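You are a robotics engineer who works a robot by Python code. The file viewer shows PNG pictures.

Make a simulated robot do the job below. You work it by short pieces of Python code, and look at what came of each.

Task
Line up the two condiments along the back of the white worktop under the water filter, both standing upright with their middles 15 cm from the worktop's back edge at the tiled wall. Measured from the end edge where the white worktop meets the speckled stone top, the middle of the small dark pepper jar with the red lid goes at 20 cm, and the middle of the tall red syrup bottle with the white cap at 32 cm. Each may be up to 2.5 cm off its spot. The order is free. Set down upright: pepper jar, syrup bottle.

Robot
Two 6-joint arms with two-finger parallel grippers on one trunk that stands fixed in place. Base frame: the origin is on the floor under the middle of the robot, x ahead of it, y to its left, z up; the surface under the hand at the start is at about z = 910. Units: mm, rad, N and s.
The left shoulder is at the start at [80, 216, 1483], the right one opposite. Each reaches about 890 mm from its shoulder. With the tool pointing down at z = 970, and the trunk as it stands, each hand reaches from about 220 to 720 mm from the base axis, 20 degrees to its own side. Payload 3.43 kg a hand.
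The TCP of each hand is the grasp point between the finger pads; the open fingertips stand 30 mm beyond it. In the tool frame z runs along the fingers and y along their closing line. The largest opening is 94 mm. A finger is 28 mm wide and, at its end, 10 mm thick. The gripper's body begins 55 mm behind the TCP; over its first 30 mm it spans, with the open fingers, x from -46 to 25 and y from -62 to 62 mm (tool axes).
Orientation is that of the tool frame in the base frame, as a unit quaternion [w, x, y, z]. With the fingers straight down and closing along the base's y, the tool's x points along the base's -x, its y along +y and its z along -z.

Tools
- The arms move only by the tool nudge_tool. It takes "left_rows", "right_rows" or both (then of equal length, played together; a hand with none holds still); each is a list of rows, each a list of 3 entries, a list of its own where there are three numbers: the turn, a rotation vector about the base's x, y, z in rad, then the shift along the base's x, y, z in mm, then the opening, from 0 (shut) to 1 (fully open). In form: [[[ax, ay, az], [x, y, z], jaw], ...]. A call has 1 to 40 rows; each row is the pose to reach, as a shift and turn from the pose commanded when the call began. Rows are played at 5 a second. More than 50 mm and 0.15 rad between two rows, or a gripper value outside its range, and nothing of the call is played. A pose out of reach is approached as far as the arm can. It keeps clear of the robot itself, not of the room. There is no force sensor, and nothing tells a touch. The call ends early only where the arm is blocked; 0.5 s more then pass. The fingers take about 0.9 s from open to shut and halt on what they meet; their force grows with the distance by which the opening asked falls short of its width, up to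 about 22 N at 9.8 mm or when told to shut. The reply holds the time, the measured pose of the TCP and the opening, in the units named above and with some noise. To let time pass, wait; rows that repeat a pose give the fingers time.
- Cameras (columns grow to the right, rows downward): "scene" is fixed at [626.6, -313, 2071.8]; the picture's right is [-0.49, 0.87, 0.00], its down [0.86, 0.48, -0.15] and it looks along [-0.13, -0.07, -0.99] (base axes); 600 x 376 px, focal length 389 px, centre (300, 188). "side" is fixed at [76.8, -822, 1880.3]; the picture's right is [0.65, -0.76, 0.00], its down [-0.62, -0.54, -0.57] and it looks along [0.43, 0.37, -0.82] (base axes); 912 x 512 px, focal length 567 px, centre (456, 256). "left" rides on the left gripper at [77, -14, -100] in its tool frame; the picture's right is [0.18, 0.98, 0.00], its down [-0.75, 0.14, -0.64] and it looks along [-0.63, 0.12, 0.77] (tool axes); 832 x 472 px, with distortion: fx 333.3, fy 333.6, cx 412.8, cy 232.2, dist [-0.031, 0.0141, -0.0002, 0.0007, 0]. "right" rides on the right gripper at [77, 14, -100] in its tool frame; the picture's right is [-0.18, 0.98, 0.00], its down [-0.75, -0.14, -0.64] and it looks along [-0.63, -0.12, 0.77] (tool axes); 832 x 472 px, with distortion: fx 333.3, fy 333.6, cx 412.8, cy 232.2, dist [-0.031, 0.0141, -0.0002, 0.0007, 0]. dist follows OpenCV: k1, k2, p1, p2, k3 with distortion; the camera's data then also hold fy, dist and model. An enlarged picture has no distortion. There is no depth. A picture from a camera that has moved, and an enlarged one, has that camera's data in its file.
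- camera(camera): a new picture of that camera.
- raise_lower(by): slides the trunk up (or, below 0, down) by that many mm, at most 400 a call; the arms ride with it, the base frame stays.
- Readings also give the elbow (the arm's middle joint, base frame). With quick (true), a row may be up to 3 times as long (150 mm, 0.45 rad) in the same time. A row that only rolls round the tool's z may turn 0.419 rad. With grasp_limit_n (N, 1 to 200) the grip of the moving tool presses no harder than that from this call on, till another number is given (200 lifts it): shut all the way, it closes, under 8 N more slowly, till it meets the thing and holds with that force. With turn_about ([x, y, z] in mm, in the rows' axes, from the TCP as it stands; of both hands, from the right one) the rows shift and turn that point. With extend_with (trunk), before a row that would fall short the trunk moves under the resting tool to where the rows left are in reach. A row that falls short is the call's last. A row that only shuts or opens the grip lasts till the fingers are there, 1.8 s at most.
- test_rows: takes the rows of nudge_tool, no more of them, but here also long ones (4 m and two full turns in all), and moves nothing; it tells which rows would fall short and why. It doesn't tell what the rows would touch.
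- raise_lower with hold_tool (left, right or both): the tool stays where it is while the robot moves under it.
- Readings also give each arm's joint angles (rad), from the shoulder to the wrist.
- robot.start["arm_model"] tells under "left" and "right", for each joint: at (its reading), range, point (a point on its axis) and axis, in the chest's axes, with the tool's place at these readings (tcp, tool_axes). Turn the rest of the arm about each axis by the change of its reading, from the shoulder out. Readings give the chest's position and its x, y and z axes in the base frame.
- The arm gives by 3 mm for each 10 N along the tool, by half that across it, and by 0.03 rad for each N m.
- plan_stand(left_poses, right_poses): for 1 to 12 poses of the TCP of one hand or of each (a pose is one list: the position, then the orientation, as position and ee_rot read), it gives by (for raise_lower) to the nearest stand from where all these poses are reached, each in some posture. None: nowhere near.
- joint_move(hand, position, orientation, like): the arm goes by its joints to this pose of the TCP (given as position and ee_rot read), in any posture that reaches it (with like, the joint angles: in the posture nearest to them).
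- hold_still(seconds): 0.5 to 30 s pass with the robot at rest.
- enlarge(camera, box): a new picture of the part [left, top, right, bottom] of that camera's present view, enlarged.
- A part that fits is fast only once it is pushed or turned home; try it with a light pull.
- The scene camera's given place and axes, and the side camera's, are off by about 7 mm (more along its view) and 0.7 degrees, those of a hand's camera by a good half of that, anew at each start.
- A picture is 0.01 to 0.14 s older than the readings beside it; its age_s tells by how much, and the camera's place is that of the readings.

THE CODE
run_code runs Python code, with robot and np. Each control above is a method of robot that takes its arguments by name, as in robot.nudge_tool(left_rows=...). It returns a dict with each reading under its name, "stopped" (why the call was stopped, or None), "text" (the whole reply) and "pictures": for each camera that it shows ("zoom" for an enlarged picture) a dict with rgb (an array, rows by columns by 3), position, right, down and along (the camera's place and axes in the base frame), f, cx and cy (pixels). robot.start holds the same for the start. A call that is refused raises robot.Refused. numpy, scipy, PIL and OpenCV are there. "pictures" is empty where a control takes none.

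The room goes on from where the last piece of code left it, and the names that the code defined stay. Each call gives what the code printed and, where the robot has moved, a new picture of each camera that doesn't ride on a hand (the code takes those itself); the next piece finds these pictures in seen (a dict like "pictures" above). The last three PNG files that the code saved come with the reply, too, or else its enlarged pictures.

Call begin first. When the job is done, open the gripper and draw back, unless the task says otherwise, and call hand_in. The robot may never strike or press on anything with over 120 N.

Request:
begin()

```text
The code runs in /workdir/runs/start0.
clock: 0.0
left_position: [638.0, -0.8, 1154.3]
left_ee_rot: [0.0, 0.0, 1.0, 0.0]
left_finger_gap: 93.9
left_joint angles: [-0.37, 0.831, 0.0, 1.155, 0.0, -1.986, 0.372]
left_elbow: [353.7, 108.6, 1264.1]
right_position: [682.6, -215.1, 1162.7]
right_ee_rot: [0.0, 0.0, 1.0, 0.0]
right_finger_gap: 94.0
right_joint angles: [0.0, 0.852, 0.0, 1.14, 0.0, -1.991, 0.0]
right_elbow: [378.2, -217.9, 1269.6]
trunk travel left (down, up): [-814.0, 26.0]
chest position: [1.9, -0.6, 1482.8]
chest axes: [[1.0, 0.0, -0.0003], [0.0, 1.0, 0.0001], [0.0003, -0.0001, 1.0]]
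at 0 s; pictures: scene, side
```

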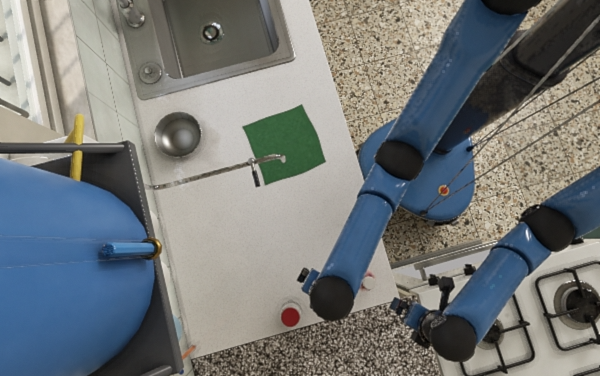

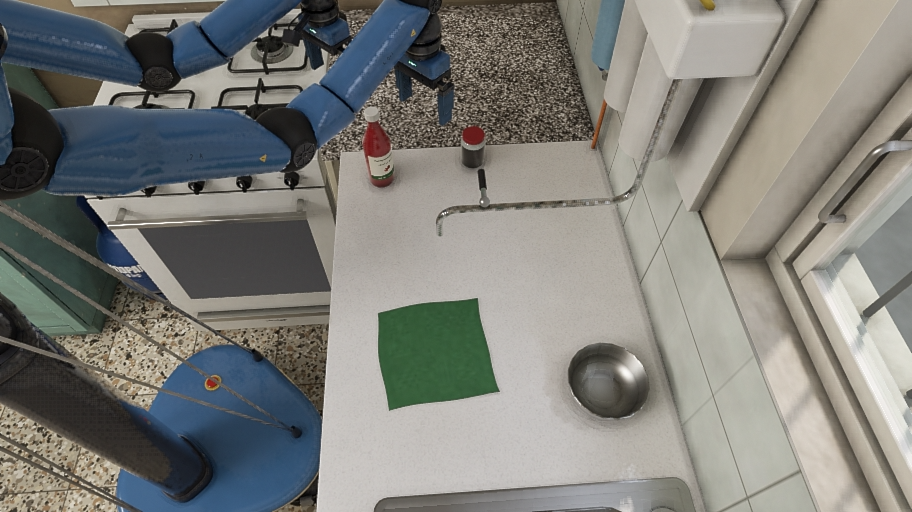

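```python
import numpy as np, cv2
from PIL import Image
print(robot.start.keys())
print(robot.start['arm_model'])
for k,v in robot.start['pictures'].items():
    print(k,{a:b for a,b in v.items() if a!='rgb'})
P={}
for c in ['left','right']:
    r=robot.camera(camera=c)
    P[c]=r['pictures'][c]
    print({a:b for a,b in P[c].items() if a!='rgb'})
    Image.fromarray(P[c]['rgb']).save(f'{c}0.png')
```

```text
dict_keys(['stopped', 'text', 'clock', 'left_position', 'left_ee_rot', 'left_finger_gap', 'left_joint angles', 'left_elbow', 'right_position', 'right_ee_rot', 'right_finger_gap', 'right_joint angles', 'right_elbow', 'trunk travel left (down, up)', 'chest position', 'chest axes', 'pictures', 'arm_model'])
{'left': {'at': [-0.36949, 0.83043, 0.0, 1.15523, 0.00052, -1.98549, 0.37141], 'range': [[-1.8675, 1.8675], [-1.15192, 2.16421], [0.0, 0.0], [0.03491, 2.56563], [-2.86234, 2.86234], [-2.00713, 2.00713], [-3.00197, 3.00197]], 'point': [[79.5, 215.7, 102.1], [79.5, 215.7, 0.2], [154.4, 186.7, -73.1], [352.3, 110.1, -216.9], [453.0, 71.1, -209.7], [637.2, -0.3, -122.6], [637.3, -0.3, -192.6]], 'axis': [[-0.0003, 0.0001, 1.0], [-0.3611, -0.9325, -0.0001], [0.0, 0.0, 0.0], [-0.3611, -0.9325, -0.0001], [-0.8533, 0.3305, -0.4033], [-0.3613, -0.9325, 0.0004], [-0.0004, 0.0005, 1.0]], 'slides': [False, False, False, False, False, False, False], 'tcp': [637.3, -0.4, -327.6], 'tool_axes': [[-1.0, -0.0018, -0.0004], [-0.0018, 1.0, -0.0005], [0.0004, -0.0005, -1.0]]}, 'right': {'at': [0.0, 0.85155, 0.0, 1.13987, -0.00017, -1.99142, -0.00035], 'range': [[-1.8675, 1.8675], [-1.15192, 2.16421], [0.0, 0.0], [0.03491, 2.56563], [-2.86234, 2.86234], [-2.00713, 2.00713], [-3.00197, 3.00197]], 'point': [[79.5, -215.5, 102.1], [79.5, -215.6, 0.2], [161.3, -215.6, -71.4], [376.6, -215.5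, -210.6], [484.5, -215.5, -202.8], [681.6, -215.5, -114.6], [681.6, -215.5, -184.6]], 'axis': [[0.0003, -0.0001, -1.0], [0.0001, -1.0, 0.0001], [0.0, 0.0, 0.0], [0.0001, -1.0, 0.0001], [0.9127, 0.0001, 0.4087], [-0.0001, -1.0, 0.0003], [0.0004, -0.0003, -1.0]], 'slides': [False, False, False, False, False, False, False], 'tcp': [681.6, -215.6, -319.6], 'tool_axes': [[-1.0, -0.0003, -0.0004], [-0.0003, 1.0, -0.0003], [0.0004, -0.0003, -1.0]]}}
scene {'position': array([ 626.6, -313. , 2071.8]), 'right': array([-0.4899,  0.8718,  0.    ]), 'down': array([ 0.8621,  0.4845, -0.1486]), 'along': array([-0.1296, -0.0728, -0.9889]), 'f': 389.2, 'cx': 300.0, 'cy': 188.0, 'age_s': 0.096}
right {'position': array([ 604.8, -202. , 1262.4]), 'right': array([ 1.834e-01,  9.831e-01, -1.000e-04]), 'down': array([ 0.7532, -0.1404,  0.6426]), 'along': array([ 0.6316, -0.1179, -0.7662]), 'f': 333.3, 'cx': 412.8, 'cy': 232.2, 'fy': 333.6, 'dist': array([-0.031 ,  0.0141, -0.0002,  0.0007,  0.    ]), 'model': 'radial', 'age_s': 0.037}
left {'position': array([ 560. ,  -16.4, 1253.9]), 'right': array([-1.857e-01,  9.826e-01, -8.000e-04]), 'down': array([0.753 , 0.1429, 0.6422]), 'along': array([ 0.6312,  0.1187, -0.7666]), 'f': 333.3, 'cx': 412.8, 'cy': 232.2, 'fy': 333.6, 'dist': array([-0.031 ,  0.0141, -0.0002,  0.0007,  0.    ]), 'model': 'radial', 'age_s': 0.027}
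side {'position': array([  76.8, -822. , 1880.3]), 'right': array([ 0.651 , -0.7591,  0.    ]), 'down': array([-0.6246, -0.5357, -0.5683]), 'along': array([ 0.4314,  0.37  , -0.8228]), 'f': 566.7, 'cx': 456.0, 'cy': 256.0, 'age_s': 0.088}
{'position': array([ 560. ,  -16.4, 1253.9]), 'right': array([-1.857e-01,  9.826e-01, -8.000e-04]), 'down': array([0.753 , 0.1429, 0.6422]), 'along': array([ 0.6312,  0.1187, -0.7666]), 'f': 333.3, 'cx': 412.8, 'cy': 232.2, 'fy': 333.6, 'dist': array([-0.031 ,  0.0141, -0.0002,  0.0007,  0.    ]), 'model': 'radial', 'age_s': 0.027}
{'position': array([ 604.8, -202. , 1262.4]), 'right': array([ 1.834e-01,  9.831e-01, -1.000e-04]), 'down': array([ 0.7532, -0.1404,  0.6426]), 'along': array([ 0.6316, -0.1179, -0.7662]), 'f': 333.3, 'cx': 412.8, 'cy': 232.2, 'fy': 333.6, 'dist': array([-0.031 ,  0.0141, -0.0002,  0.0007,  0.    ]), 'model': 'radial', 'age_s': 0.037}
at 0 s; pictures: left0.png, right0.png
```

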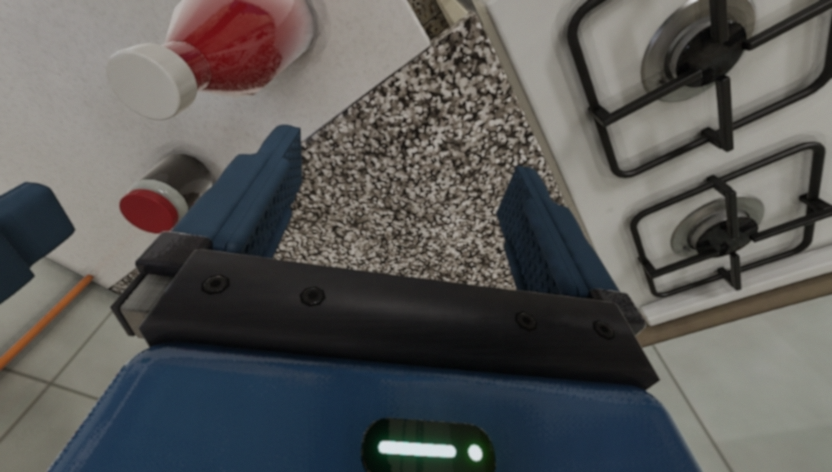

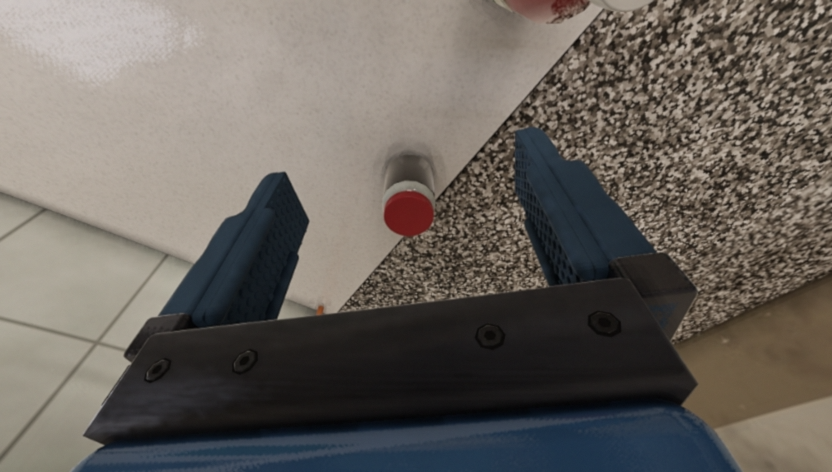

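```python
def ray(p,u,v):
    if 'dist' in p and p['dist'] is not None:
        K=np.array([[p['f'],0,p['cx']],[0,p.get('fy',p['f']),p['cy']],[0,0,1]])
        x,y=cv2.undistortPoints(np.array([[[u,v]]],float),K,np.array(p['dist'],float))[0,0]
    else:
        x=(u-p['cx'])/p['f']; y=(v-p['cy'])/p.get('fy',p['f'])
    d=x*np.array(p['right'])+y*np.array(p['down'])+np.array(p['along'])
    return np.array(p['position'],float),d/np.linalg.norm(d)
def onz(p,u,v,z=910):
    o,d=ray(p,u,v); return o+d*(z-o[2])/d[2]
def proj(p,X):
    X=np.array(X,float)-p['position']
    c=np.array([X@p['right'],X@p['down'],X@p['along']])
    if 'dist' in p and p['dist'] is not None:
        K=np.array([[p['f'],0,p['cx']],[0,p.get('fy',p['f']),p['cy']],[0,0,1]])
        return cv2.projectPoints(c[None],np.zeros(3),np.zeros(3),K,np.array(p['dist'],float))[0][0,0]
    return np.array([p['cx']+p['f']*c[0]/c[2],p['cy']+p['f']*c[1]/c[2]])
def tri(*obs):
    A=np.zeros((3,3));b=np.zeros(3);rs=[]
    for p,u,v in obs:
        o,d=ray(p,u,v);M=np.eye(3)-np.outer(d,d);A+=M;b+=M@o;rs.append((o,M))
    X=np.linalg.solve(A,b)
    return X,[round(float(np.linalg.norm(M@(X-o))),1) for o,M in rs]
np.set_printoptions(precision=1,suppress=True)
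S0=robot.start['pictures']
sc,sd=S0['scene'],S0['side']
print('jar lid',tri((sc,290,317),(sd,473.5,134),(P['left'],149,210),(P['right'],408.5,213)))
print('cap',tri((sd,371.5,112),(P['left'],143,82)))
for n,(u,v) in dict(backcorner=(597,141),frontcorner=(340,152),front2=(319,500),back2=(695,490),back3=(637,280)).items(): print(n,onz(sd,u,v))
for n,(u,v) in dict(backcorner=(192,358),end=(390,302),front=(310,0),front2=(358,160),back2=(130,70)).items(): print(n,onz(sc,u,v))
Z={}
Z['a']=robot.enlarge(camera='side',box=[330,80,650,260])['pictures']['zoom']
Image.fromarray(Z['a']['rgb']).save('za.png')
Z['b']=robot.enlarge(camera='scene',box=[120,130,420,376])['pictures']['zoom']
Image.fromarray(Z['b']['rgb']).save('zb.png')
Z['c']=robot.enlarge(camera='side',box=[500,0,912,260])['pictures']['zoom']
Image.fromarray(Z['c']['rgb']).save('zc.png')
for k in Z: print(k,Z[k]['rgb'].shape,{a:b for a,b in Z[k].items() if a!='rgb'})
```

```text
jar lid (array([ 804.2, -242.7,  993.2]), [3.3, 11.3, 7.3, 2.5])
cap (array([ 626.9, -121.9, 1111.3]), [7.3, 7.3])
backcorner [1064.4 -424.5  910. ]
frontcorner [634.2  20.3 910. ]
front2 [  81.4 -528.5  910. ]
back2 [ 487.9 -979.2  910. ]
back3 [ 779.  -701.9  910. ]
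backcorner [1048.7 -426.7  910. ]
end [637.4  -8.4 910. ]
front [ -81.1 -673.3  910. ]
front2 [ 312.3 -286.6  910. ]
back2 [  408.7 -1052.2   910. ]
a (512, 912, 3) {'position': array([  76.8, -822. , 1880.3]), 'right': array([ 0.7, -0.8,  0. ]), 'down': array([-0.6, -0.5, -0.6]), 'along': array([ 0.4,  0.4, -0.8]), 'f': 1612.0, 'cx': 359.3, 'cy': 500.6, 'age_s': 0.088}
b (376, 600, 3) {'position': array([ 626.6, -313. , 2071.8]), 'right': array([-0.5,  0.9,  0. ]), 'down': array([ 0.9,  0.5, -0.1]), 'along': array([-0.1, -0.1, -1. ]), 'f': 594.9, 'cx': 345.9, 'cy': 88.7, 'age_s': 0.096}
c (512, 912, 3) {'position': array([  76.8, -822. , 1880.3]), 'right': array([ 0.7, -0.8,  0. ]), 'down': array([-0.6, -0.5, -0.6]), 'along': array([ 0.4,  0.4, -0.8]), 'f': 1116.0, 'cx': 14.0, 'cy': 504.1, 'age_s': 0.088}
at 0 s; pictures: za.png, zb.png, zc.png
```

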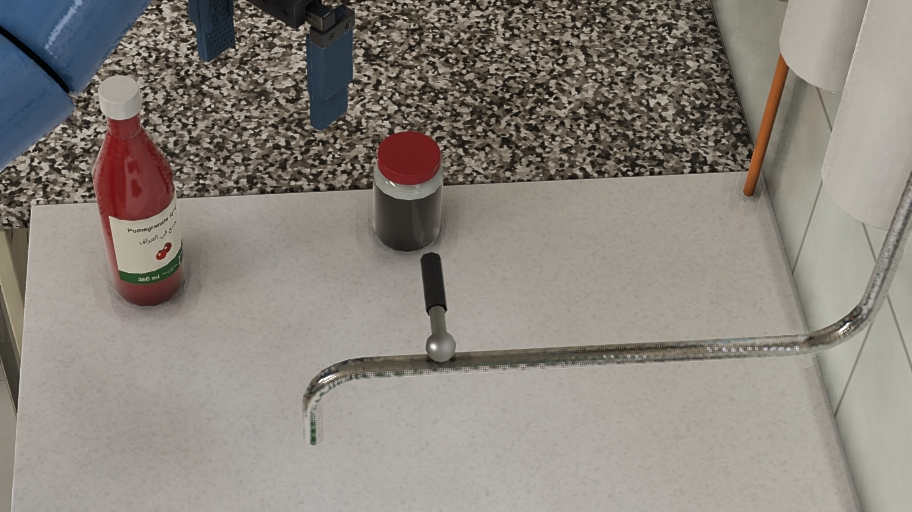

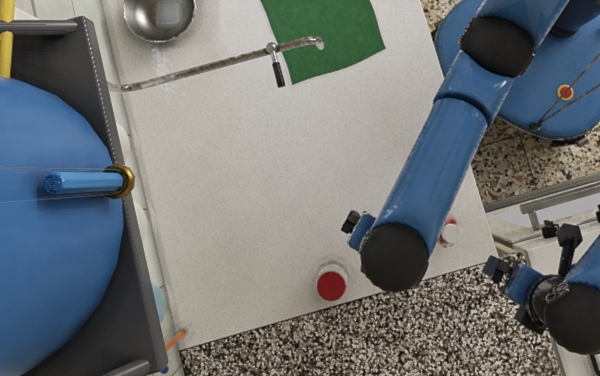

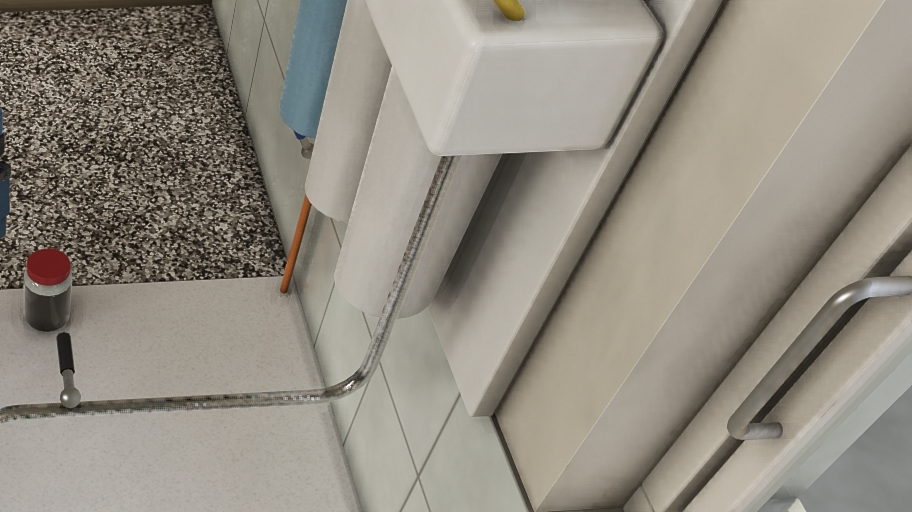

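```python
np.set_printoptions(precision=3,suppress=True)
C=np.array([1056,-425,910.]); eu=np.array([-0.72,-0.694,0]); eu/=np.linalg.norm(eu); ev=np.array([eu[1],-eu[0],0])
print(eu,ev)
def uv(X): X=np.array(X)-C; return np.array([X@eu,X@ev,X[2]]).round(0)
za,zb,zc=Z['a'],Z['b'],Z['c']
for n,a,b in [('ball',(440,346),(272,48)),('handle end',(431,256),(281,85)),('spout tip',(313,443),(322,47)),('bend',(822,345),(127,87)),('jar lid',(409,154),(331,286)),('cap',(120,88),(451,233)),('orange foot',(749,195),(168,343))]:
    X,e=tri((za,*a),(zb,*b)); print(n,X.round(0),e,uv(X))
Z['d']=robot.enlarge(camera='scene',box=[0,90,300,376])['pictures']['zoom']
Image.fromarray(Z['d']['rgb']).resize((1200,752)).save('zd.png')
Z['e']=robot.enlarge(camera='side',box=[540,0,800,230])['pictures']['zoom']
Image.fromarray(Z['e']['rgb']).save('ze.png')
```

```text
[-0.72  -0.694  0.   ] [-0.694  0.72   0.   ]
ball [ 518. -498. 1232.] [1.2, 1.2] [438. 321. 322.]
handle end [ 559. -458. 1240.] [1.3, 1.3] [381. 321. 330.]
spout tip [ 469. -448. 1154.] [2.8, 2.8] [439. 391. 244.]
bend [ 665. -650. 1219.] [4.8, 4.8] [437. 109. 309.]
jar lid [ 801. -248. 1012.] [2.9, 2.9] [ 61. 305. 102.]
cap [ 622. -133. 1130.] [3.4, 3.4] [109. 511. 220.]
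orange foot [1040. -442.  918.] [12.6, 12.6] [23. -1.  8.]
at 0 s; pictures: zd.png, ze.png
```

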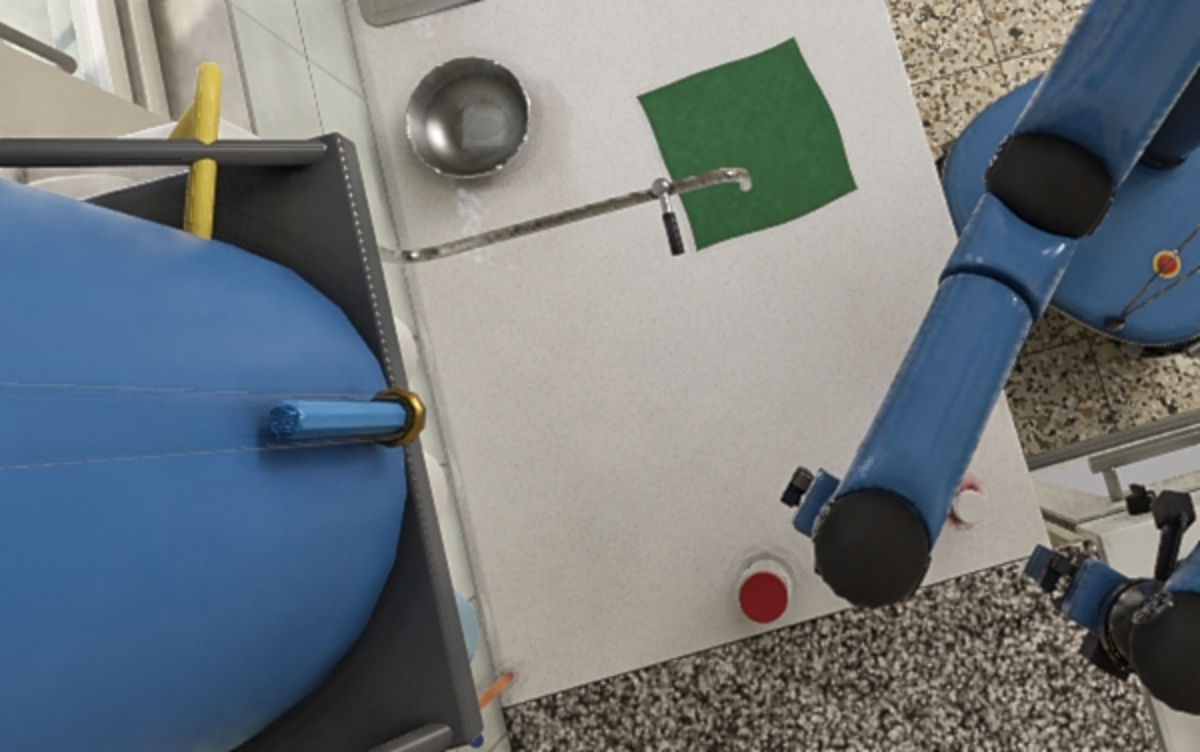

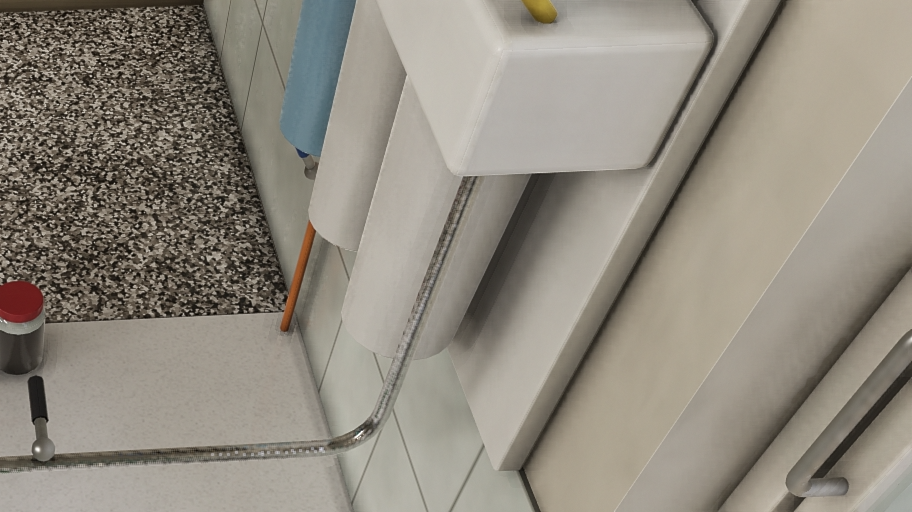

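```python
from scipy.spatial.transform import Rotation as Rot
def q2R(q): return Rot.from_quat([q[1],q[2],q[3],q[0]])
def R2q(R): q=R.as_quat(); return [float(q[3]),float(q[0]),float(q[1]),float(q[2])]
def ori(a,p,roll=0):
    a,p=np.radians([a,p]); z=np.array([np.cos(p)*np.cos(a),np.cos(p)*np.sin(a),-np.sin(p)]); y=np.array([-np.sin(a),np.cos(a),0]); x=np.cross(y,z)
    return Rot.from_matrix(np.c_[x,y,z])*Rot.from_rotvec([0,0,np.radians(roll)])
last=dict(robot.start)
cmd={h:[np.array(last[h+'_position'],float),q2R(last[h+'_ee_rot']),1.0] for h in ['left','right']}
def mkrows(h,wps,step=30,astep=0.1):
    p0,R0,j0=cmd[h]; rows=[]; pa,Ra,ja=p0,R0,j0
    for w in wps:
        pb=np.array(w[0],float); Rb=w[1] if w[1] is not None else Ra; jb=w[2] if len(w)>2 else ja
        rv=(Rb*Ra.inv()).as_rotvec()
        n=max(1,int(np.ceil(max(np.linalg.norm(pb-pa)/step,np.linalg.norm(rv)/astep))))
        for i in range(1,n+1):
            t=i/n; R=Rot.from_rotvec(rv*t)*Ra
            rows.append([(R*R0.inv()).as_rotvec().tolist(),(pa+(pb-pa)*t-p0).tolist(),float(ja+(jb-ja)*t)])
        pa,Ra,ja=pb,Rb,jb
    return rows,[pa,Ra,ja]
def show(r,h):
    R=q2R(r[h+'_ee_rot']).as_matrix(); z=R[:,2]
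    print(h,'pos',np.round(r[h+'_position'],1),'az %.1f pitch %.1f ytilt %.1f'%(np.degrees(np.arctan2(-R[0,1],R[1,1])),np.degrees(np.arcsin(-z[2])),np.degrees(np.arcsin(R[2,1]))),'gap',r[h+'_finger_gap'],'q',r[h+'_joint angles'],'elbow',r[h+'_elbow'],'chest z',r['chest position'][2],'stopped',r['stopped'])
def test(h,wps,**k):
    rows,_=mkrows(h,wps,**k); print(len(rows),robot.test_rows(**{h+'_rows':rows})['text'])
def go(h,wps,step=30,astep=0.1,**k):
    global last
    rows,end=mkrows(h,wps,step,astep)
    r=robot.nudge_tool(**{h+'_rows':rows},**k); last=r
    err=np.linalg.norm(np.array(r[h+'_position'])-end[0])
    if r['stopped'] or err>6:
        print('!!',err,r['text']); cmd[h]=[np.array(r[h+'_position'],float),q2R(r[h+'_ee_rot']),end[2]]
    else: cmd[h]=end
    show(r,h); return r
def cam(c,name=None,flip=False):
    p=robot.camera(camera=c)['pictures'][c]
    if name: Image.fromarray(p['rgb']).save(name+'.png')
    return p
wl=[([638,80,1190],ori(0,80)),([600,260,1290],ori(-10,50))]
test('left',wl)
```

```text
10 left hand would fall short: row 2, 3, 4, 5, 6, 7, 8 (row 2: joint 5 at its end (1 is at the shoulder); short by 30.0 mm and 0.052 rad; another posture of the arm reaches the last pose; with extend_with the robot looks for a place from which the rows are in reach)
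at 0 s; pictures: scene, side
```

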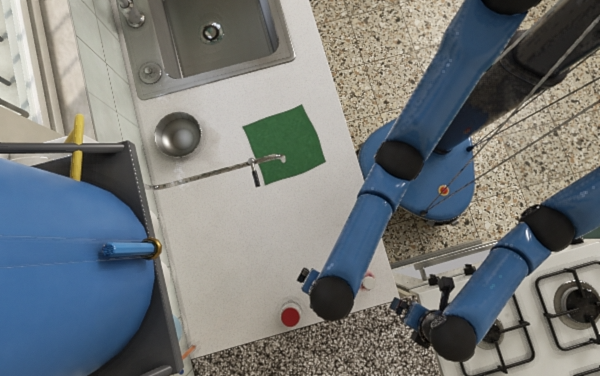

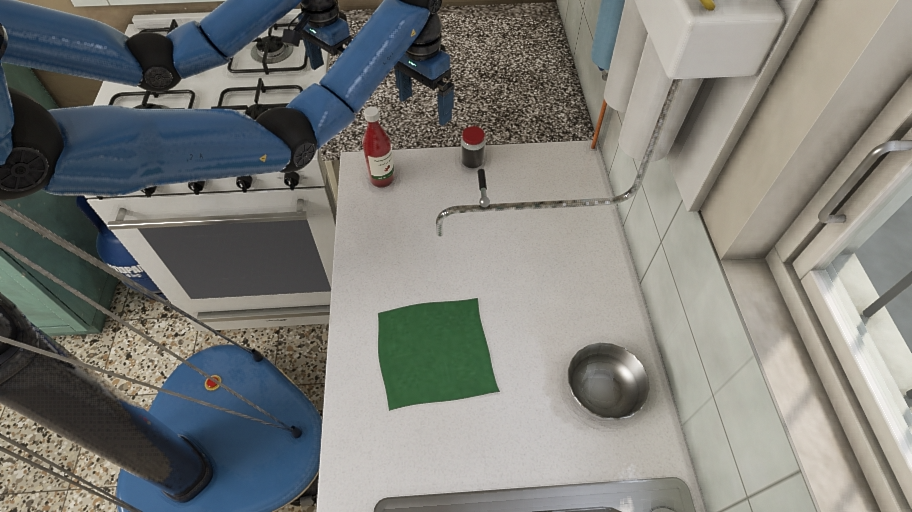

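```python
from scipy.optimize import least_squares
AM=robot.start['arm_model']
IDX=[0,1,3,4,5,6]
def fk(h,q,cz):
    m=AM[h]; R=np.eye(3); t=np.zeros(3); pts=[]
    for i in range(7):
        p=np.array(m['point'][i]); pts.append(R@p+t)
        if i==2: continue
        Ri=Rot.from_rotvec(np.array(m['axis'][i])/np.linalg.norm(m['axis'][i])*(q[i]-m['at'][i])).as_matrix()
        t=R@(p-Ri@p)+t; R=R@Ri
    off=np.array([1.5,-0.3,cz])
    return R@np.array(m['tcp'])+t+off, Rot.from_matrix(R@np.array(m['tool_axes']).T), np.array(pts)+off
def ik(h,p,R,cz,q0):
    rg=np.array(AM[h]['range'])[IDX]
    def f(x):
        q=np.zeros(7);q[IDX]=x; pp,RR,_=fk(h,q,cz)
        return np.r_[pp-p,200*(RR*R.inv()).as_rotvec()]
    s=least_squares(f,np.clip(np.array(q0)[IDX],rg[:,0]+1e-3,rg[:,1]-1e-3),bounds=(rg[:,0],rg[:,1]))
    q=np.zeros(7);q[IDX]=s.x
    return q,np.linalg.norm(s.fun)
def W(u,v,h): return C+u*eu+v*ev+np.array([0,0,h])
def seg(a,b,n=20): return np.linspace(a,b,n)
def tap(): return np.vstack([seg(W(438,100,310),W(438,380,310)),seg(W(438,390,310),W(438,391,240)),seg(W(438,321,325),W(378,321,330)),seg(W(438,90,310),W(438,90,600))])
def chk(h,p,R,cz,q0):
    q,e=ik(h,np.array(p,float),R,cz,q0); pp,RR,pts=fk(h,q,cz)
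    arm=np.vstack([seg(pts[1],pts[3]),seg(pts[3],pts[4]),seg(pts[4],pts[5]),seg(pts[5],pp)])
    d=np.linalg.norm(arm[:,None]-tap()[None],axis=2).min()
    print(np.round(p),'err %.1f'%e,'q',q[IDX].round(2),'elb',pts[3].round(0),'wr',pts[5].round(0),uv(pts[5]),'tap d %.0f'%d)
    return q
qr=robot.start['right_joint angles']
for cz in [1483,1380,1300]:
    print('cz',cz)
    for a in [-10,-30]: chk('right',[622,-133,1015],ori(a,20),cz,[0,.85,0,1.1,0,-.5,0])
    for a in [-50,-70,-85]: chk('right',W(320,150,105),ori(a,20),cz,[0,.85,0,1.1,.8,-.5,-.8])
    for a in [-10,]: chk('right',[801,-248,970],ori(a,40),cz,[0,.85,0,1.1,0,-.5,0])
    for a in [-46,]: chk('right',W(200,150,60),ori(a,40),cz,[0,.85,0,1.1,0.5,-.5,-.5])
```

```text
cz 1483
[ 622 -133 1015] err 0.0 q [-0.32  0.04  1.53 -0.92 -0.6   1.01] elb [ 131. -199. 1123.] wr [ 432.  -99. 1085.] [223. 667. 175.] tap d 348
[ 622 -133 1015] err 0.0 q [-0.45  0.17  1.37 -1.17 -1.    1.38] elb [ 170. -173. 1133.] wr [ 455.  -37. 1085.] [163. 697. 175.] tap d 374
[ 722. -539. 1015.] err 0.0 q [ 0.33  0.69  0.53 -1.47 -0.51  1.66] elb [ 327. -299. 1228.] wr [ 598. -391. 1085.] [307. 342. 175.] tap d 98
[ 722. -539. 1015.] err 23.2 q [ 0.26  0.88  0.22  1.66  0.82 -1.24] elb [ 373. -293. 1280.] wr [ 630. -361. 1102.] [262. 342. 192.] tap d 125
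[ 722. -539. 1015.] err 50.4 q [ 0.23  0.91  0.22  1.8   0.98 -1.24] elb [ 381. -287. 1289.] wr [ 644. -350. 1119.] [244. 340. 209.] tap d 136
[ 801 -248  970] err 0.0 q [ 0.01  0.8   0.37 -0.4  -0.33  0.48] elb [ 368. -218. 1258.] wr [ 646. -221. 1102.] [153. 431. 192.] tap d 229
[ 808. -456.  970.] err 48.5 q [ 0.23  0.91  0.22 -0.89 -0.46  1.22] elb [ 383. -285. 1292.] wr [ 648. -346. 1123.] [239. 340. 213.] tap d 139
cz 1380
[ 622 -133 1015] err 0.0 q [-0.32  0.05  1.84 -0.65 -0.83  0.66] elb [ 135. -198. 1020.] wr [ 432.  -99. 1085.] [223. 667. 175.] tap d 349
[ 622 -133 1015] err 0.0 q [-0.45  0.18  1.68 -1.02 -1.15  1.05] elb [ 171. -173. 1030.] wr [ 455.  -37. 1085.] [163. 697. 175.] tap d 374
[ 722. -539. 1015.] err 0.0 q [ 0.33  0.57  1.09 -0.87 -0.69  0.95] elb [ 295. -289. 1095.] wr [ 598. -391. 1085.] [307. 342. 175.] tap d 120
[ 722. -539. 1015.] err 0.0 q [ 0.24  0.77  0.73  1.94  0.99 -1.72] elb [ 351. -283. 1145.] wr [ 656. -358. 1085.] [242. 326. 175.] tap d 142
[ 722. -539. 1015.] err 13.4 q [ 0.21  1.03  0.22  1.84  1.14 -1.36] elb [ 404. -286. 1227.] wr [ 687. -347. 1092.] [212. 312. 182.] tap d 144
[ 801 -248  970] err 0.0 q [ 0.01  0.64  1.02 -0.18 -0.8   0.23] elb [ 327. -218. 1111.] wr [ 646. -221. 1102.] [153. 431. 192.] tap d 237
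[ 808. -456.  970.] err 4.8 q [ 0.21  1.05  0.22 -0.79 -0.64  1.09] elb [ 407. -284. 1233.] wr [ 693. -343. 1103.] [204. 311. 193.] tap d 148
cz 1300
[ 622 -133 1015] err 0.0 q [-0.32  0.13  2.01 -0.55 -1.03  0.48] elb [ 159. -190.  945.] wr [ 432. -100. 1085.] [223. 667. 175.] tap d 349
[ 622 -133 1015] err 0.0 q [-0.45  0.24  1.86 -0.94 -1.28  0.84] elb [ 191. -163.  957.] wr [ 455.  -37. 1085.] [163. 697. 175.] tap d 374
[ 722. -539. 1015.] err 0.0 q [ 0.33  0.59  1.3  -0.7  -0.86  0.71] elb [ 301. -291. 1020.] wr [ 598. -391. 1085.] [307. 342. 175.] tap d 133
[ 722. -539. 1015.] err 0.0 q [ 0.24  0.75  1.02  2.08  1.11 -2.  ] elb [ 346. -281. 1059.] wr [ 656. -358. 1085.] [242. 326. 175.] tap d 162
[ 722. -539. 1015.] err 0.0 q [ 0.21  0.97  0.58  1.93  1.29 -1.66] elb [ 395. -282. 1127.] wr [ 705. -347. 1085.] [199. 300. 175.] tap d 158
[ 801 -248  970] err 0.0 q [ 0.01  0.66  1.23 -0.15 -1.03  0.18] elb [ 333. -218. 1037.] wr [ 646. -221. 1102.] [153. 431. 192.] tap d 250
[ 808. -456.  970.] err 0.0 q [ 0.2   0.92  0.74 -0.56 -0.96  0.76] elb [ 386. -278. 1111.] wr [ 699. -343. 1102.] [200. 307. 192.] tap d 163
at 0 s; pictures: none, as the robot has not moved
```

```python
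wl=[([700,40,1170],ori(0,70)),([740,150,1210],ori(0,50)),([690,260,1240],ori(-20,45))]
q=robot.start['left_joint angles']
for w in wl: q=chk('left',w[0],w[1],1483,q)
test('left',wl)
```

```text
[ 700   40 1170] err 0.0 q [-0.31  0.77  1.29 -0.11 -1.72  0.28] elb [ 346.  131. 1248.] wr [ 630.   40. 1363.] [-16. 631. 453.] tap d 508
[ 740  150 1210] err 0.0 q [-0.12  0.65  1.52 -0.08 -1.48  0.1 ] elb [ 328.  185. 1217.] wr [ 608.  150. 1367.] [-77. 725. 457.] tap d 617
[ 690  260 1240] err 0.0 q [ 0.2   0.56  1.76  0.38 -1.61 -0.39] elb [ 301.  259. 1196.] wr [ 554.  310. 1385.] [-148.  877.  475.] tap d 727
14 every row is in reach
at 0 s; pictures: scene, side
```

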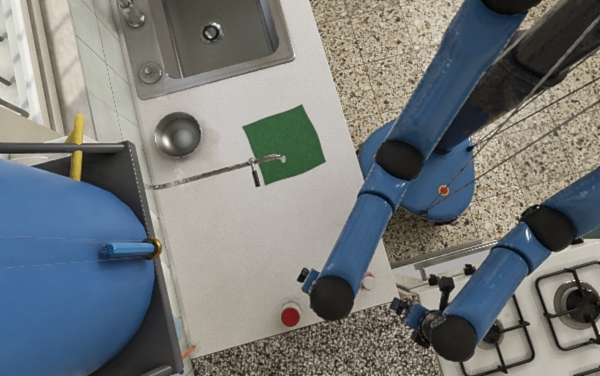

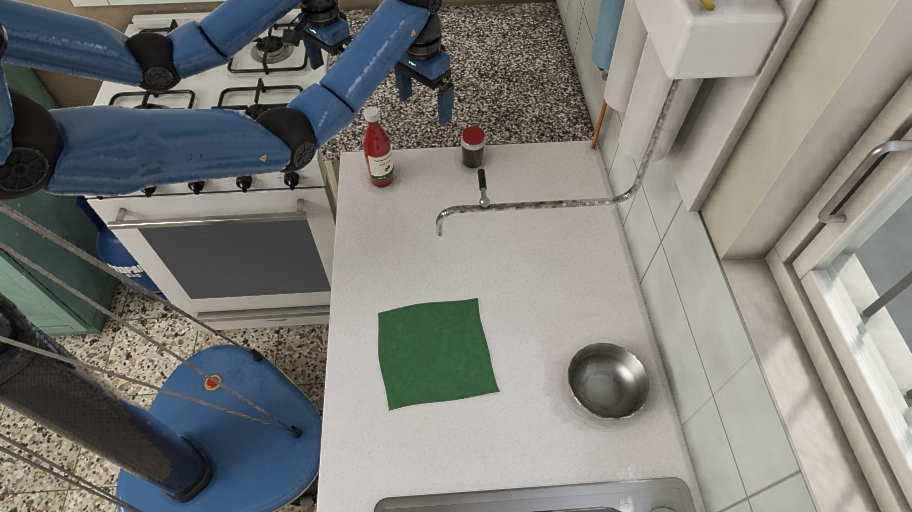

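```python
go('left',wl)
wr=[([730,-260,1180],ori(-45,70))]
q=last['right_joint angles']
for w in wr: q=chk('right',w[0],w[1],1483,q)
go('right',wr)
R1=cam('right','r1'); L1=cam('left','l1')
```

```text
left pos [ 690.4  261.4 1239.2] az -19.7 pitch 45.0 ytilt -0.1 gap 93.9 q [0.199, 0.564, 0.0, 1.754, 0.375, -1.606, -0.387] elbow [303.1, 259.4, 1191.0] chest z 1482.8 stopped None
[ 730 -260 1180] err 0.0 q [-0.01  0.85  1.16 -0.25 -1.75  0.72] elb [ 377. -213. 1271.] wr [ 681. -210. 1373.] [121. 415. 463.] tap d 243
right pos [ 729.1 -260.8 1179.1] az -45.0 pitch 70.0 ytilt 0.1 gap 94.0 q [-0.007, 0.846, 0.0, 1.168, -0.25, -1.756, 0.716] elbow [374.2, -214.7, 1270.1] chest z 1482.8 stopped None
at 6 s; pictures: scene, side, r1.png, l1.png
```

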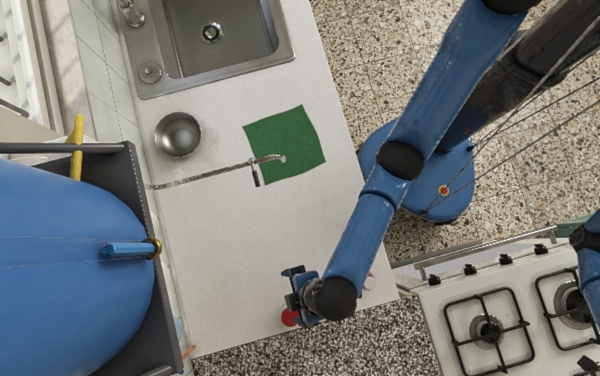

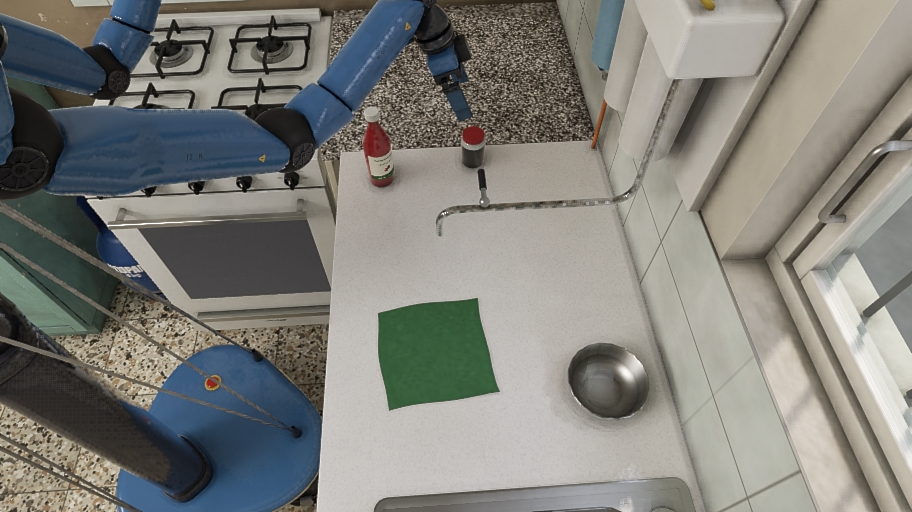

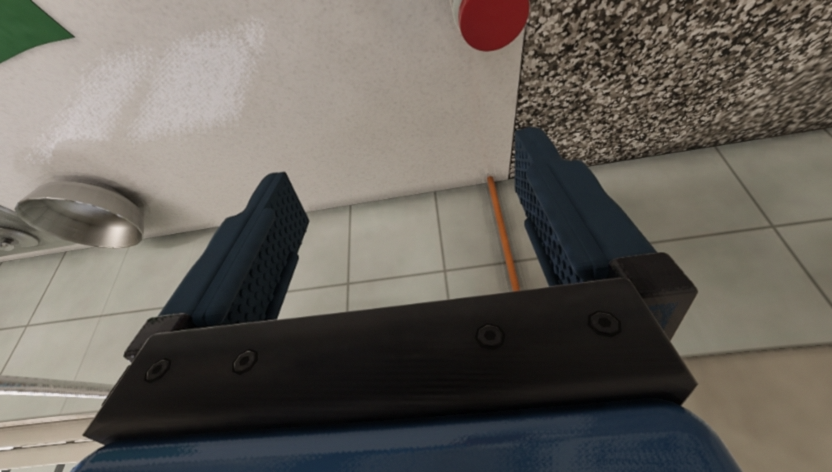

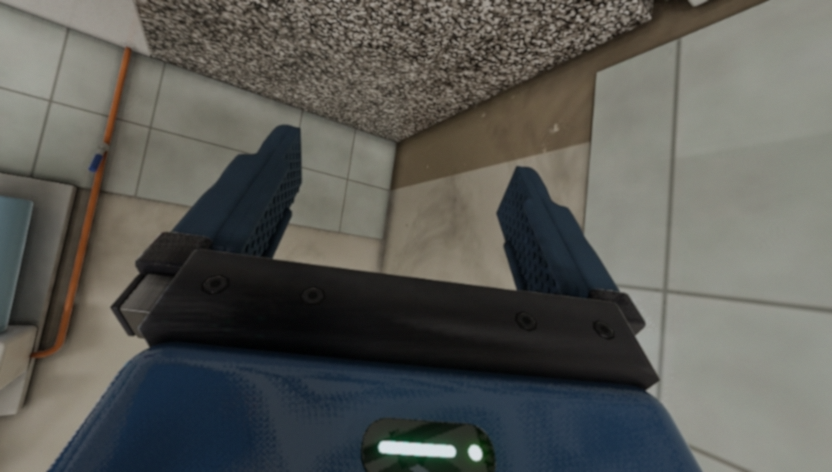

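```python
def zoom(c,box,name):
    p=robot.enlarge(camera=c,box=box)['pictures']['zoom']; Image.fromarray(p['rgb']).save(name+'.png'); return p
R1z=zoom('right',[290,100,560,253],'r1z')
print('corner',onz(R1,511,179),uv(onz(R1,511,179)))
for u,v in [(351,205),(435,191),(160,237),(519,80)]: print(uv(onz(R1,u,v)))
q=last['right_joint angles']
w2=[([770,-340,1100],ori(-45,75))]
w3=[([790,-330,1170],ori(-55,35))]
for w in w2+w3: q=chk('right',w[0],w[1],1483,q)
go('right',w2); R2=cam('right','r2')
go('right',w3); R3=cam('right','r3')
```

```text
corner [1057.177 -416.872  910.   ] [-6.  5.  0.]
[266.  -2.   0.]
[119.   3.   0.]
[646. -13.   0.]
[  2. 191.   0.]
[ 770 -340 1100] err 0.0 q [ 0.13  1.14  0.33 -0.17 -1.27  0.69] elb [ 423. -261. 1366.] wr [ 733. -303. 1298.] [148. 313. 388.] tap d 189
[ 790 -330 1170] err 0.0 q [-0.04  0.84  0.91 -0.82 -1.23  1.07] elb [ 375. -205. 1268.] wr [ 694. -192. 1288.] [ 99. 419. 378.] tap d 249
right pos [ 770.1 -340.4 1098.3] az -44.9 pitch 74.9 ytilt -0.1 gap 94.0 q [0.133, 1.134, 0.0, 0.344, -0.169, -1.271, 0.682] elbow [421.4, -261.3, 1359.6] chest z 1482.8 stopped None
right pos [ 790.1 -330.2 1169.5] az -54.7 pitch 34.9 ytilt -0.2 gap 94.0 q [-0.038, 0.836, 0.0, 0.915, -0.82, -1.229, 1.066] elbow [376.1, -202.6, 1270.4] chest z 1482.8 stopped None
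at 9 s; pictures: scene, side, r1z.png, r2.png, r3.png
```

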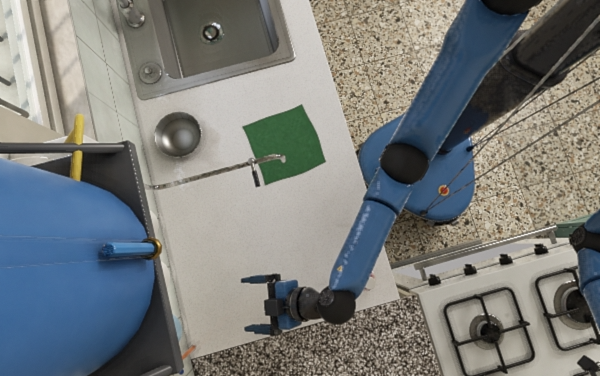

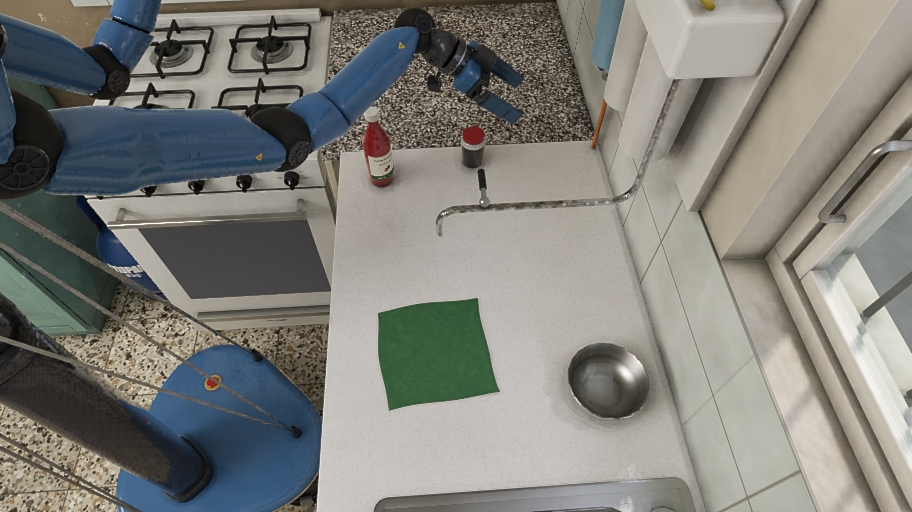

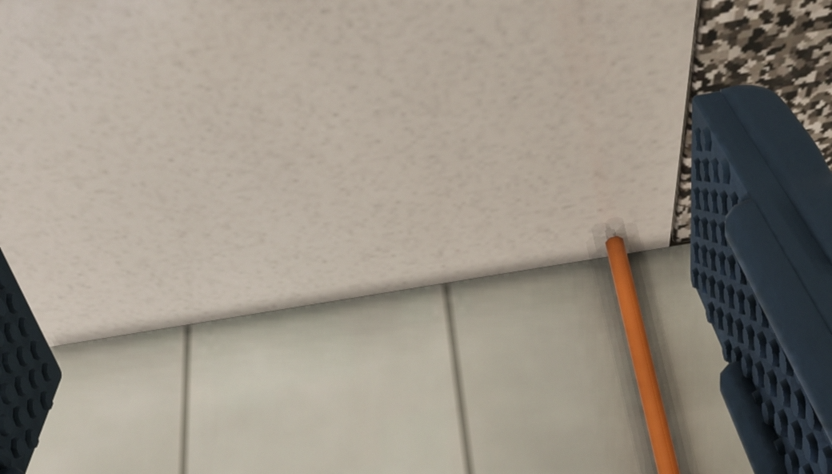

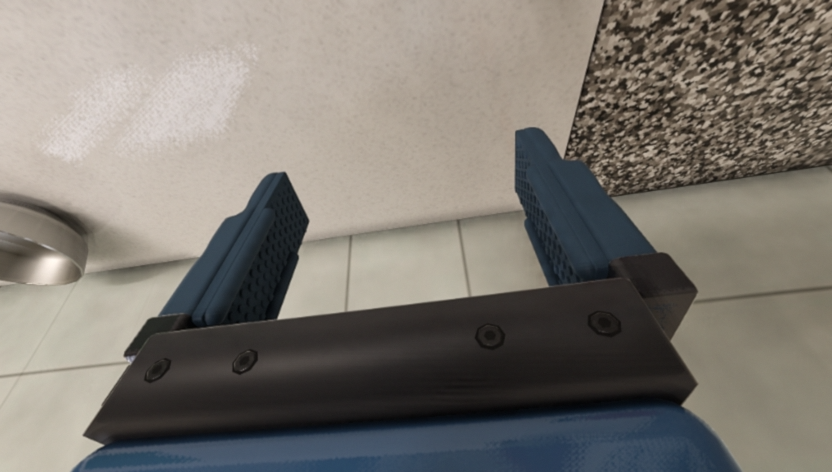

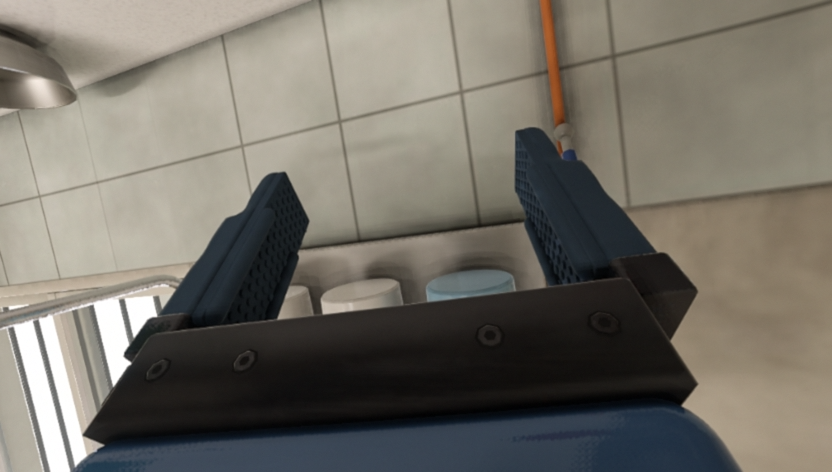

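```python
for n,o in [('g1',[(R1z,187,324),(R2,351,236),(R3,321,0)]),('g2',[(R1z,445,284),(R2,457,219)]),('g0',[(P['right'],45,209),(R3,222,36)]),('g1b',[(P['right'],167,254),(R3,321,0),(R1z,187,324),(R2,351,236)]),
  ('corner',[(R1z,669,246),(za,764,171),(zb,180,350),(L1,150,54)]),('cloth',[(R1,75,37),(sd,478,298),(sc,266,185)])]:
    X,e=tri(*o); print(n,X.round(0),e,uv(X))
for p,pts in [(R1z,[(669,246),(697,10),(187,324),(445,284),(60,345)]),(R2,[(351,236),(457,219),(90,272),(604,0),(564,158)]),(P['right'],[(603,10),(440,194),(340,311),(45,209),(167,254)]),(P['left'],[(302,140),(428,47)]),(za,[(764,171),(32,206),(400,188),(858,510)]),(zb,[(180,350),(485,262)])]:
    print([uv(onz(p,u,v)).tolist() for u,v in pts])
for u,v in [(470,290),(362,305)]:
    o,d=ray(R3,u,v); print([uv(o+d*((vv-(o-C)@ev)/(d@ev))) for vv in (60,120)])
ZB=zoom('side',[330,95,510,197],'zB')
ZS=zoom('scene',[260,245,410,340],'zS')
```

```text
g1 [ 870. -622.  902.] [1.0, 1.5, 0.5] [271. -12.  -8.]
g2 [ 975. -514.  902.] [0.3, 0.3] [120.  -8.  -8.]
g0 [ 763. -724.  909.] [4.7, 4.7] [418. -12.  -1.]
g1b [ 872. -627.  901.] [4.9, 2.0, 2.8, 0.2] [272. -17.  -9.]
corner [1059. -426.  906.] [1.9, 10.0, 5.7, 4.5] [-2. -3. -4.]
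cloth [ 523. -488.  922.] [6.1, 7.7, 6.2] [427. 324.  12.]
[[-1.0, 6.0, 0.0], [1.0, 158.0, 0.0], [267.0, -0.0, 0.0], [120.0, 1.0, 0.0], [343.0, -3.0, 0.0]]
[[268.0, -4.0, 0.0], [120.0, 3.0, 0.0], [690.0, -9.0, 0.0], [3.0, 241.0, 0.0], [-0.0, 87.0, 0.0]]
[[11.0, 542.0, 0.0], [7.0, 304.0, 0.0], [-2.0, 15.0, 0.0], [420.0, -18.0, 0.0], [271.0, -13.0, 0.0]]
[[10.0, 451.0, 0.0], [12.0, 614.0, 0.0]]
[[-9.0, -9.0, 0.0], [-4.0, 611.0, 0.0], [-7.0, 302.0, 0.0], [341.0, -7.0, 0.0]]
[[4.0, 2.0, 0.0], [13.0, 594.0, 0.0]]
[array([131.,  60., 342.]), array([124., 120., 325.])]
[array([246.,  60., 350.]), array([217., 120., 332.])]
at 9 s; pictures: zB.png, zS.png
```

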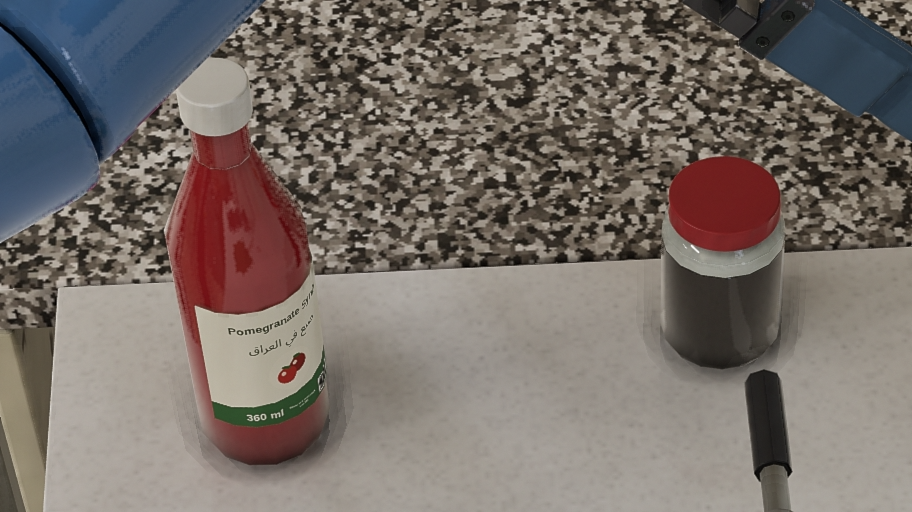

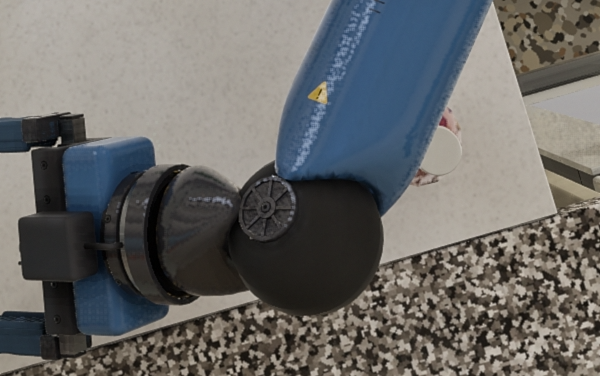

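```python
wr=[([770,-280,1260],ori(-35,35)),([600,-170,1280],ori(-15,35)),([490,-110,1280],ori(-10,35))]
q=last['right_joint angles']
for w in wr: q=chk('right',w[0],w[1],1483,q)
chk('right',[490,-110,1030],ori(-10,20),1345,q)
rows,_=mkrows('right',wr); t=robot.test_rows(right_rows=rows)['text']; print(t)
if 'every row is in reach' in t:
    go('right',wr); R4=cam('right','r4')
```

```text
[ 770 -280 1260] err 0.0 q [-0.06  0.72  1.43 -0.55 -1.35  0.56] elb [ 347. -200. 1235.] wr [ 633. -184. 1378.] [137. 468. 468.] tap d 258
[ 600 -170 1280] err 0.0 q [-0.25  0.35  2.2  -0.41 -1.64  0.28] elb [ 235. -177. 1155.] wr [ 438. -127. 1398.] [238. 644. 488.] tap d 292
[ 490 -110 1280] err 0.0 q [-0.51  0.17  2.49 -0.56 -1.79  0.3 ] elb [ 168. -168. 1133.] wr [ 325.  -81. 1398.] [288. 755. 488.] tap d 344
[ 490 -110 1030] err 0.0 q [-0.57 -0.21  2.27 -0.79 -1.1   0.73] elb [  49. -236.  983.] wr [ 300.  -76. 1100.] [302. 775. 190.] tap d 359
every row is in reach
right pos [ 488.9 -110.3 1279.7] az -10.0 pitch 35.0 ytilt 0.0 gap 94.0 q [-0.503, 0.176, 0.0, 2.492, -0.553, -1.792, 0.297] elbow [168.6, -166.5, 1136.0] chest z 1482.8 stopped None
at 13 s; pictures: scene, side, r4.png
```

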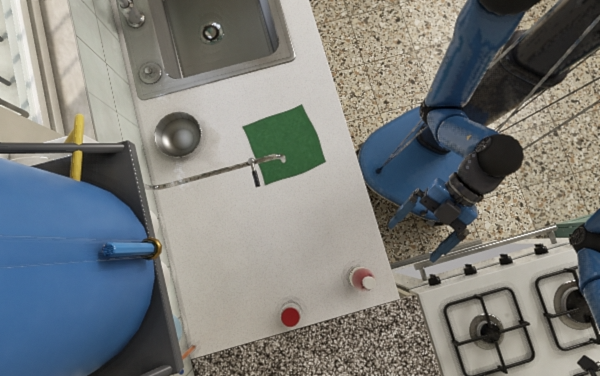

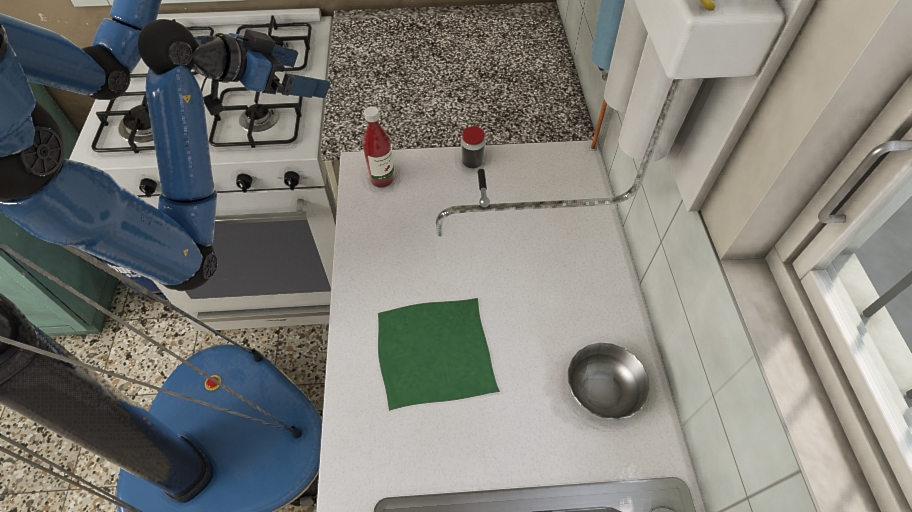

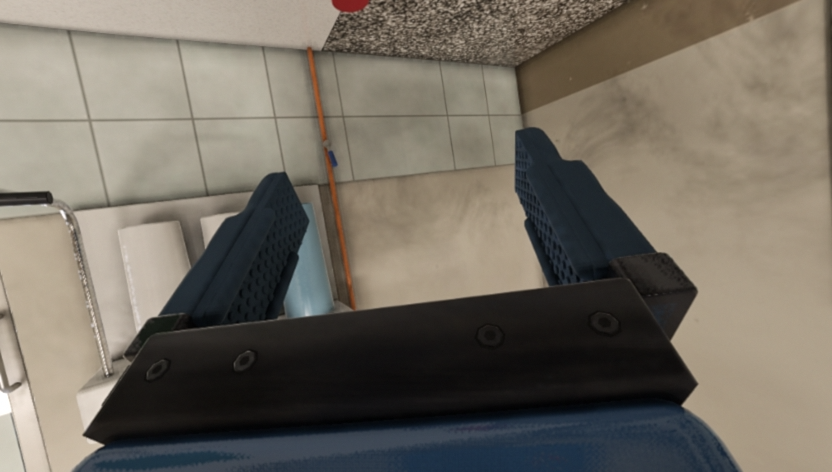

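```python
r=robot.raise_lower(by=-135); last=r
for h in ['left','right']:
    show(r,h); cmd[h]=[np.array(r[h+'_position'],float),q2R(r[h+'_ee_rot']),1.0]
R5=cam('right','r5')
go('right',[([495,-110,1050],ori(-10,40))])
R6=cam('right','r6')
```

```text
left pos [ 689.8  262.1 1104.5] az -20.1 pitch 45.1 ytilt -0.0 gap 93.9 q [0.201, 0.565, 0.0, 1.751, 0.382, -1.609, -0.394] elbow [302.7, 261.8, 1061.9] chest z 1348.0 stopped None
right pos [ 489.3 -110.  1147. ] az -10.1 pitch 35.0 ytilt 0.1 gap 94.0 q [-0.503, 0.178, 0.0, 2.492, -0.553, -1.794, 0.297] elbow [167.2, -169.4, 997.4] chest z 1348.0 stopped None
right pos [ 495.  -108.7 1047.7] az -10.1 pitch 39.7 ytilt -0.2 gap 94.0 q [-0.478, 0.002, 0.0, 2.335, -0.49, -1.574, 0.452] elbow [114.1, -197.5, 986.4] chest z 1348.0 stopped None
at 17 s; pictures: scene, side, r5.png, r6.png
```

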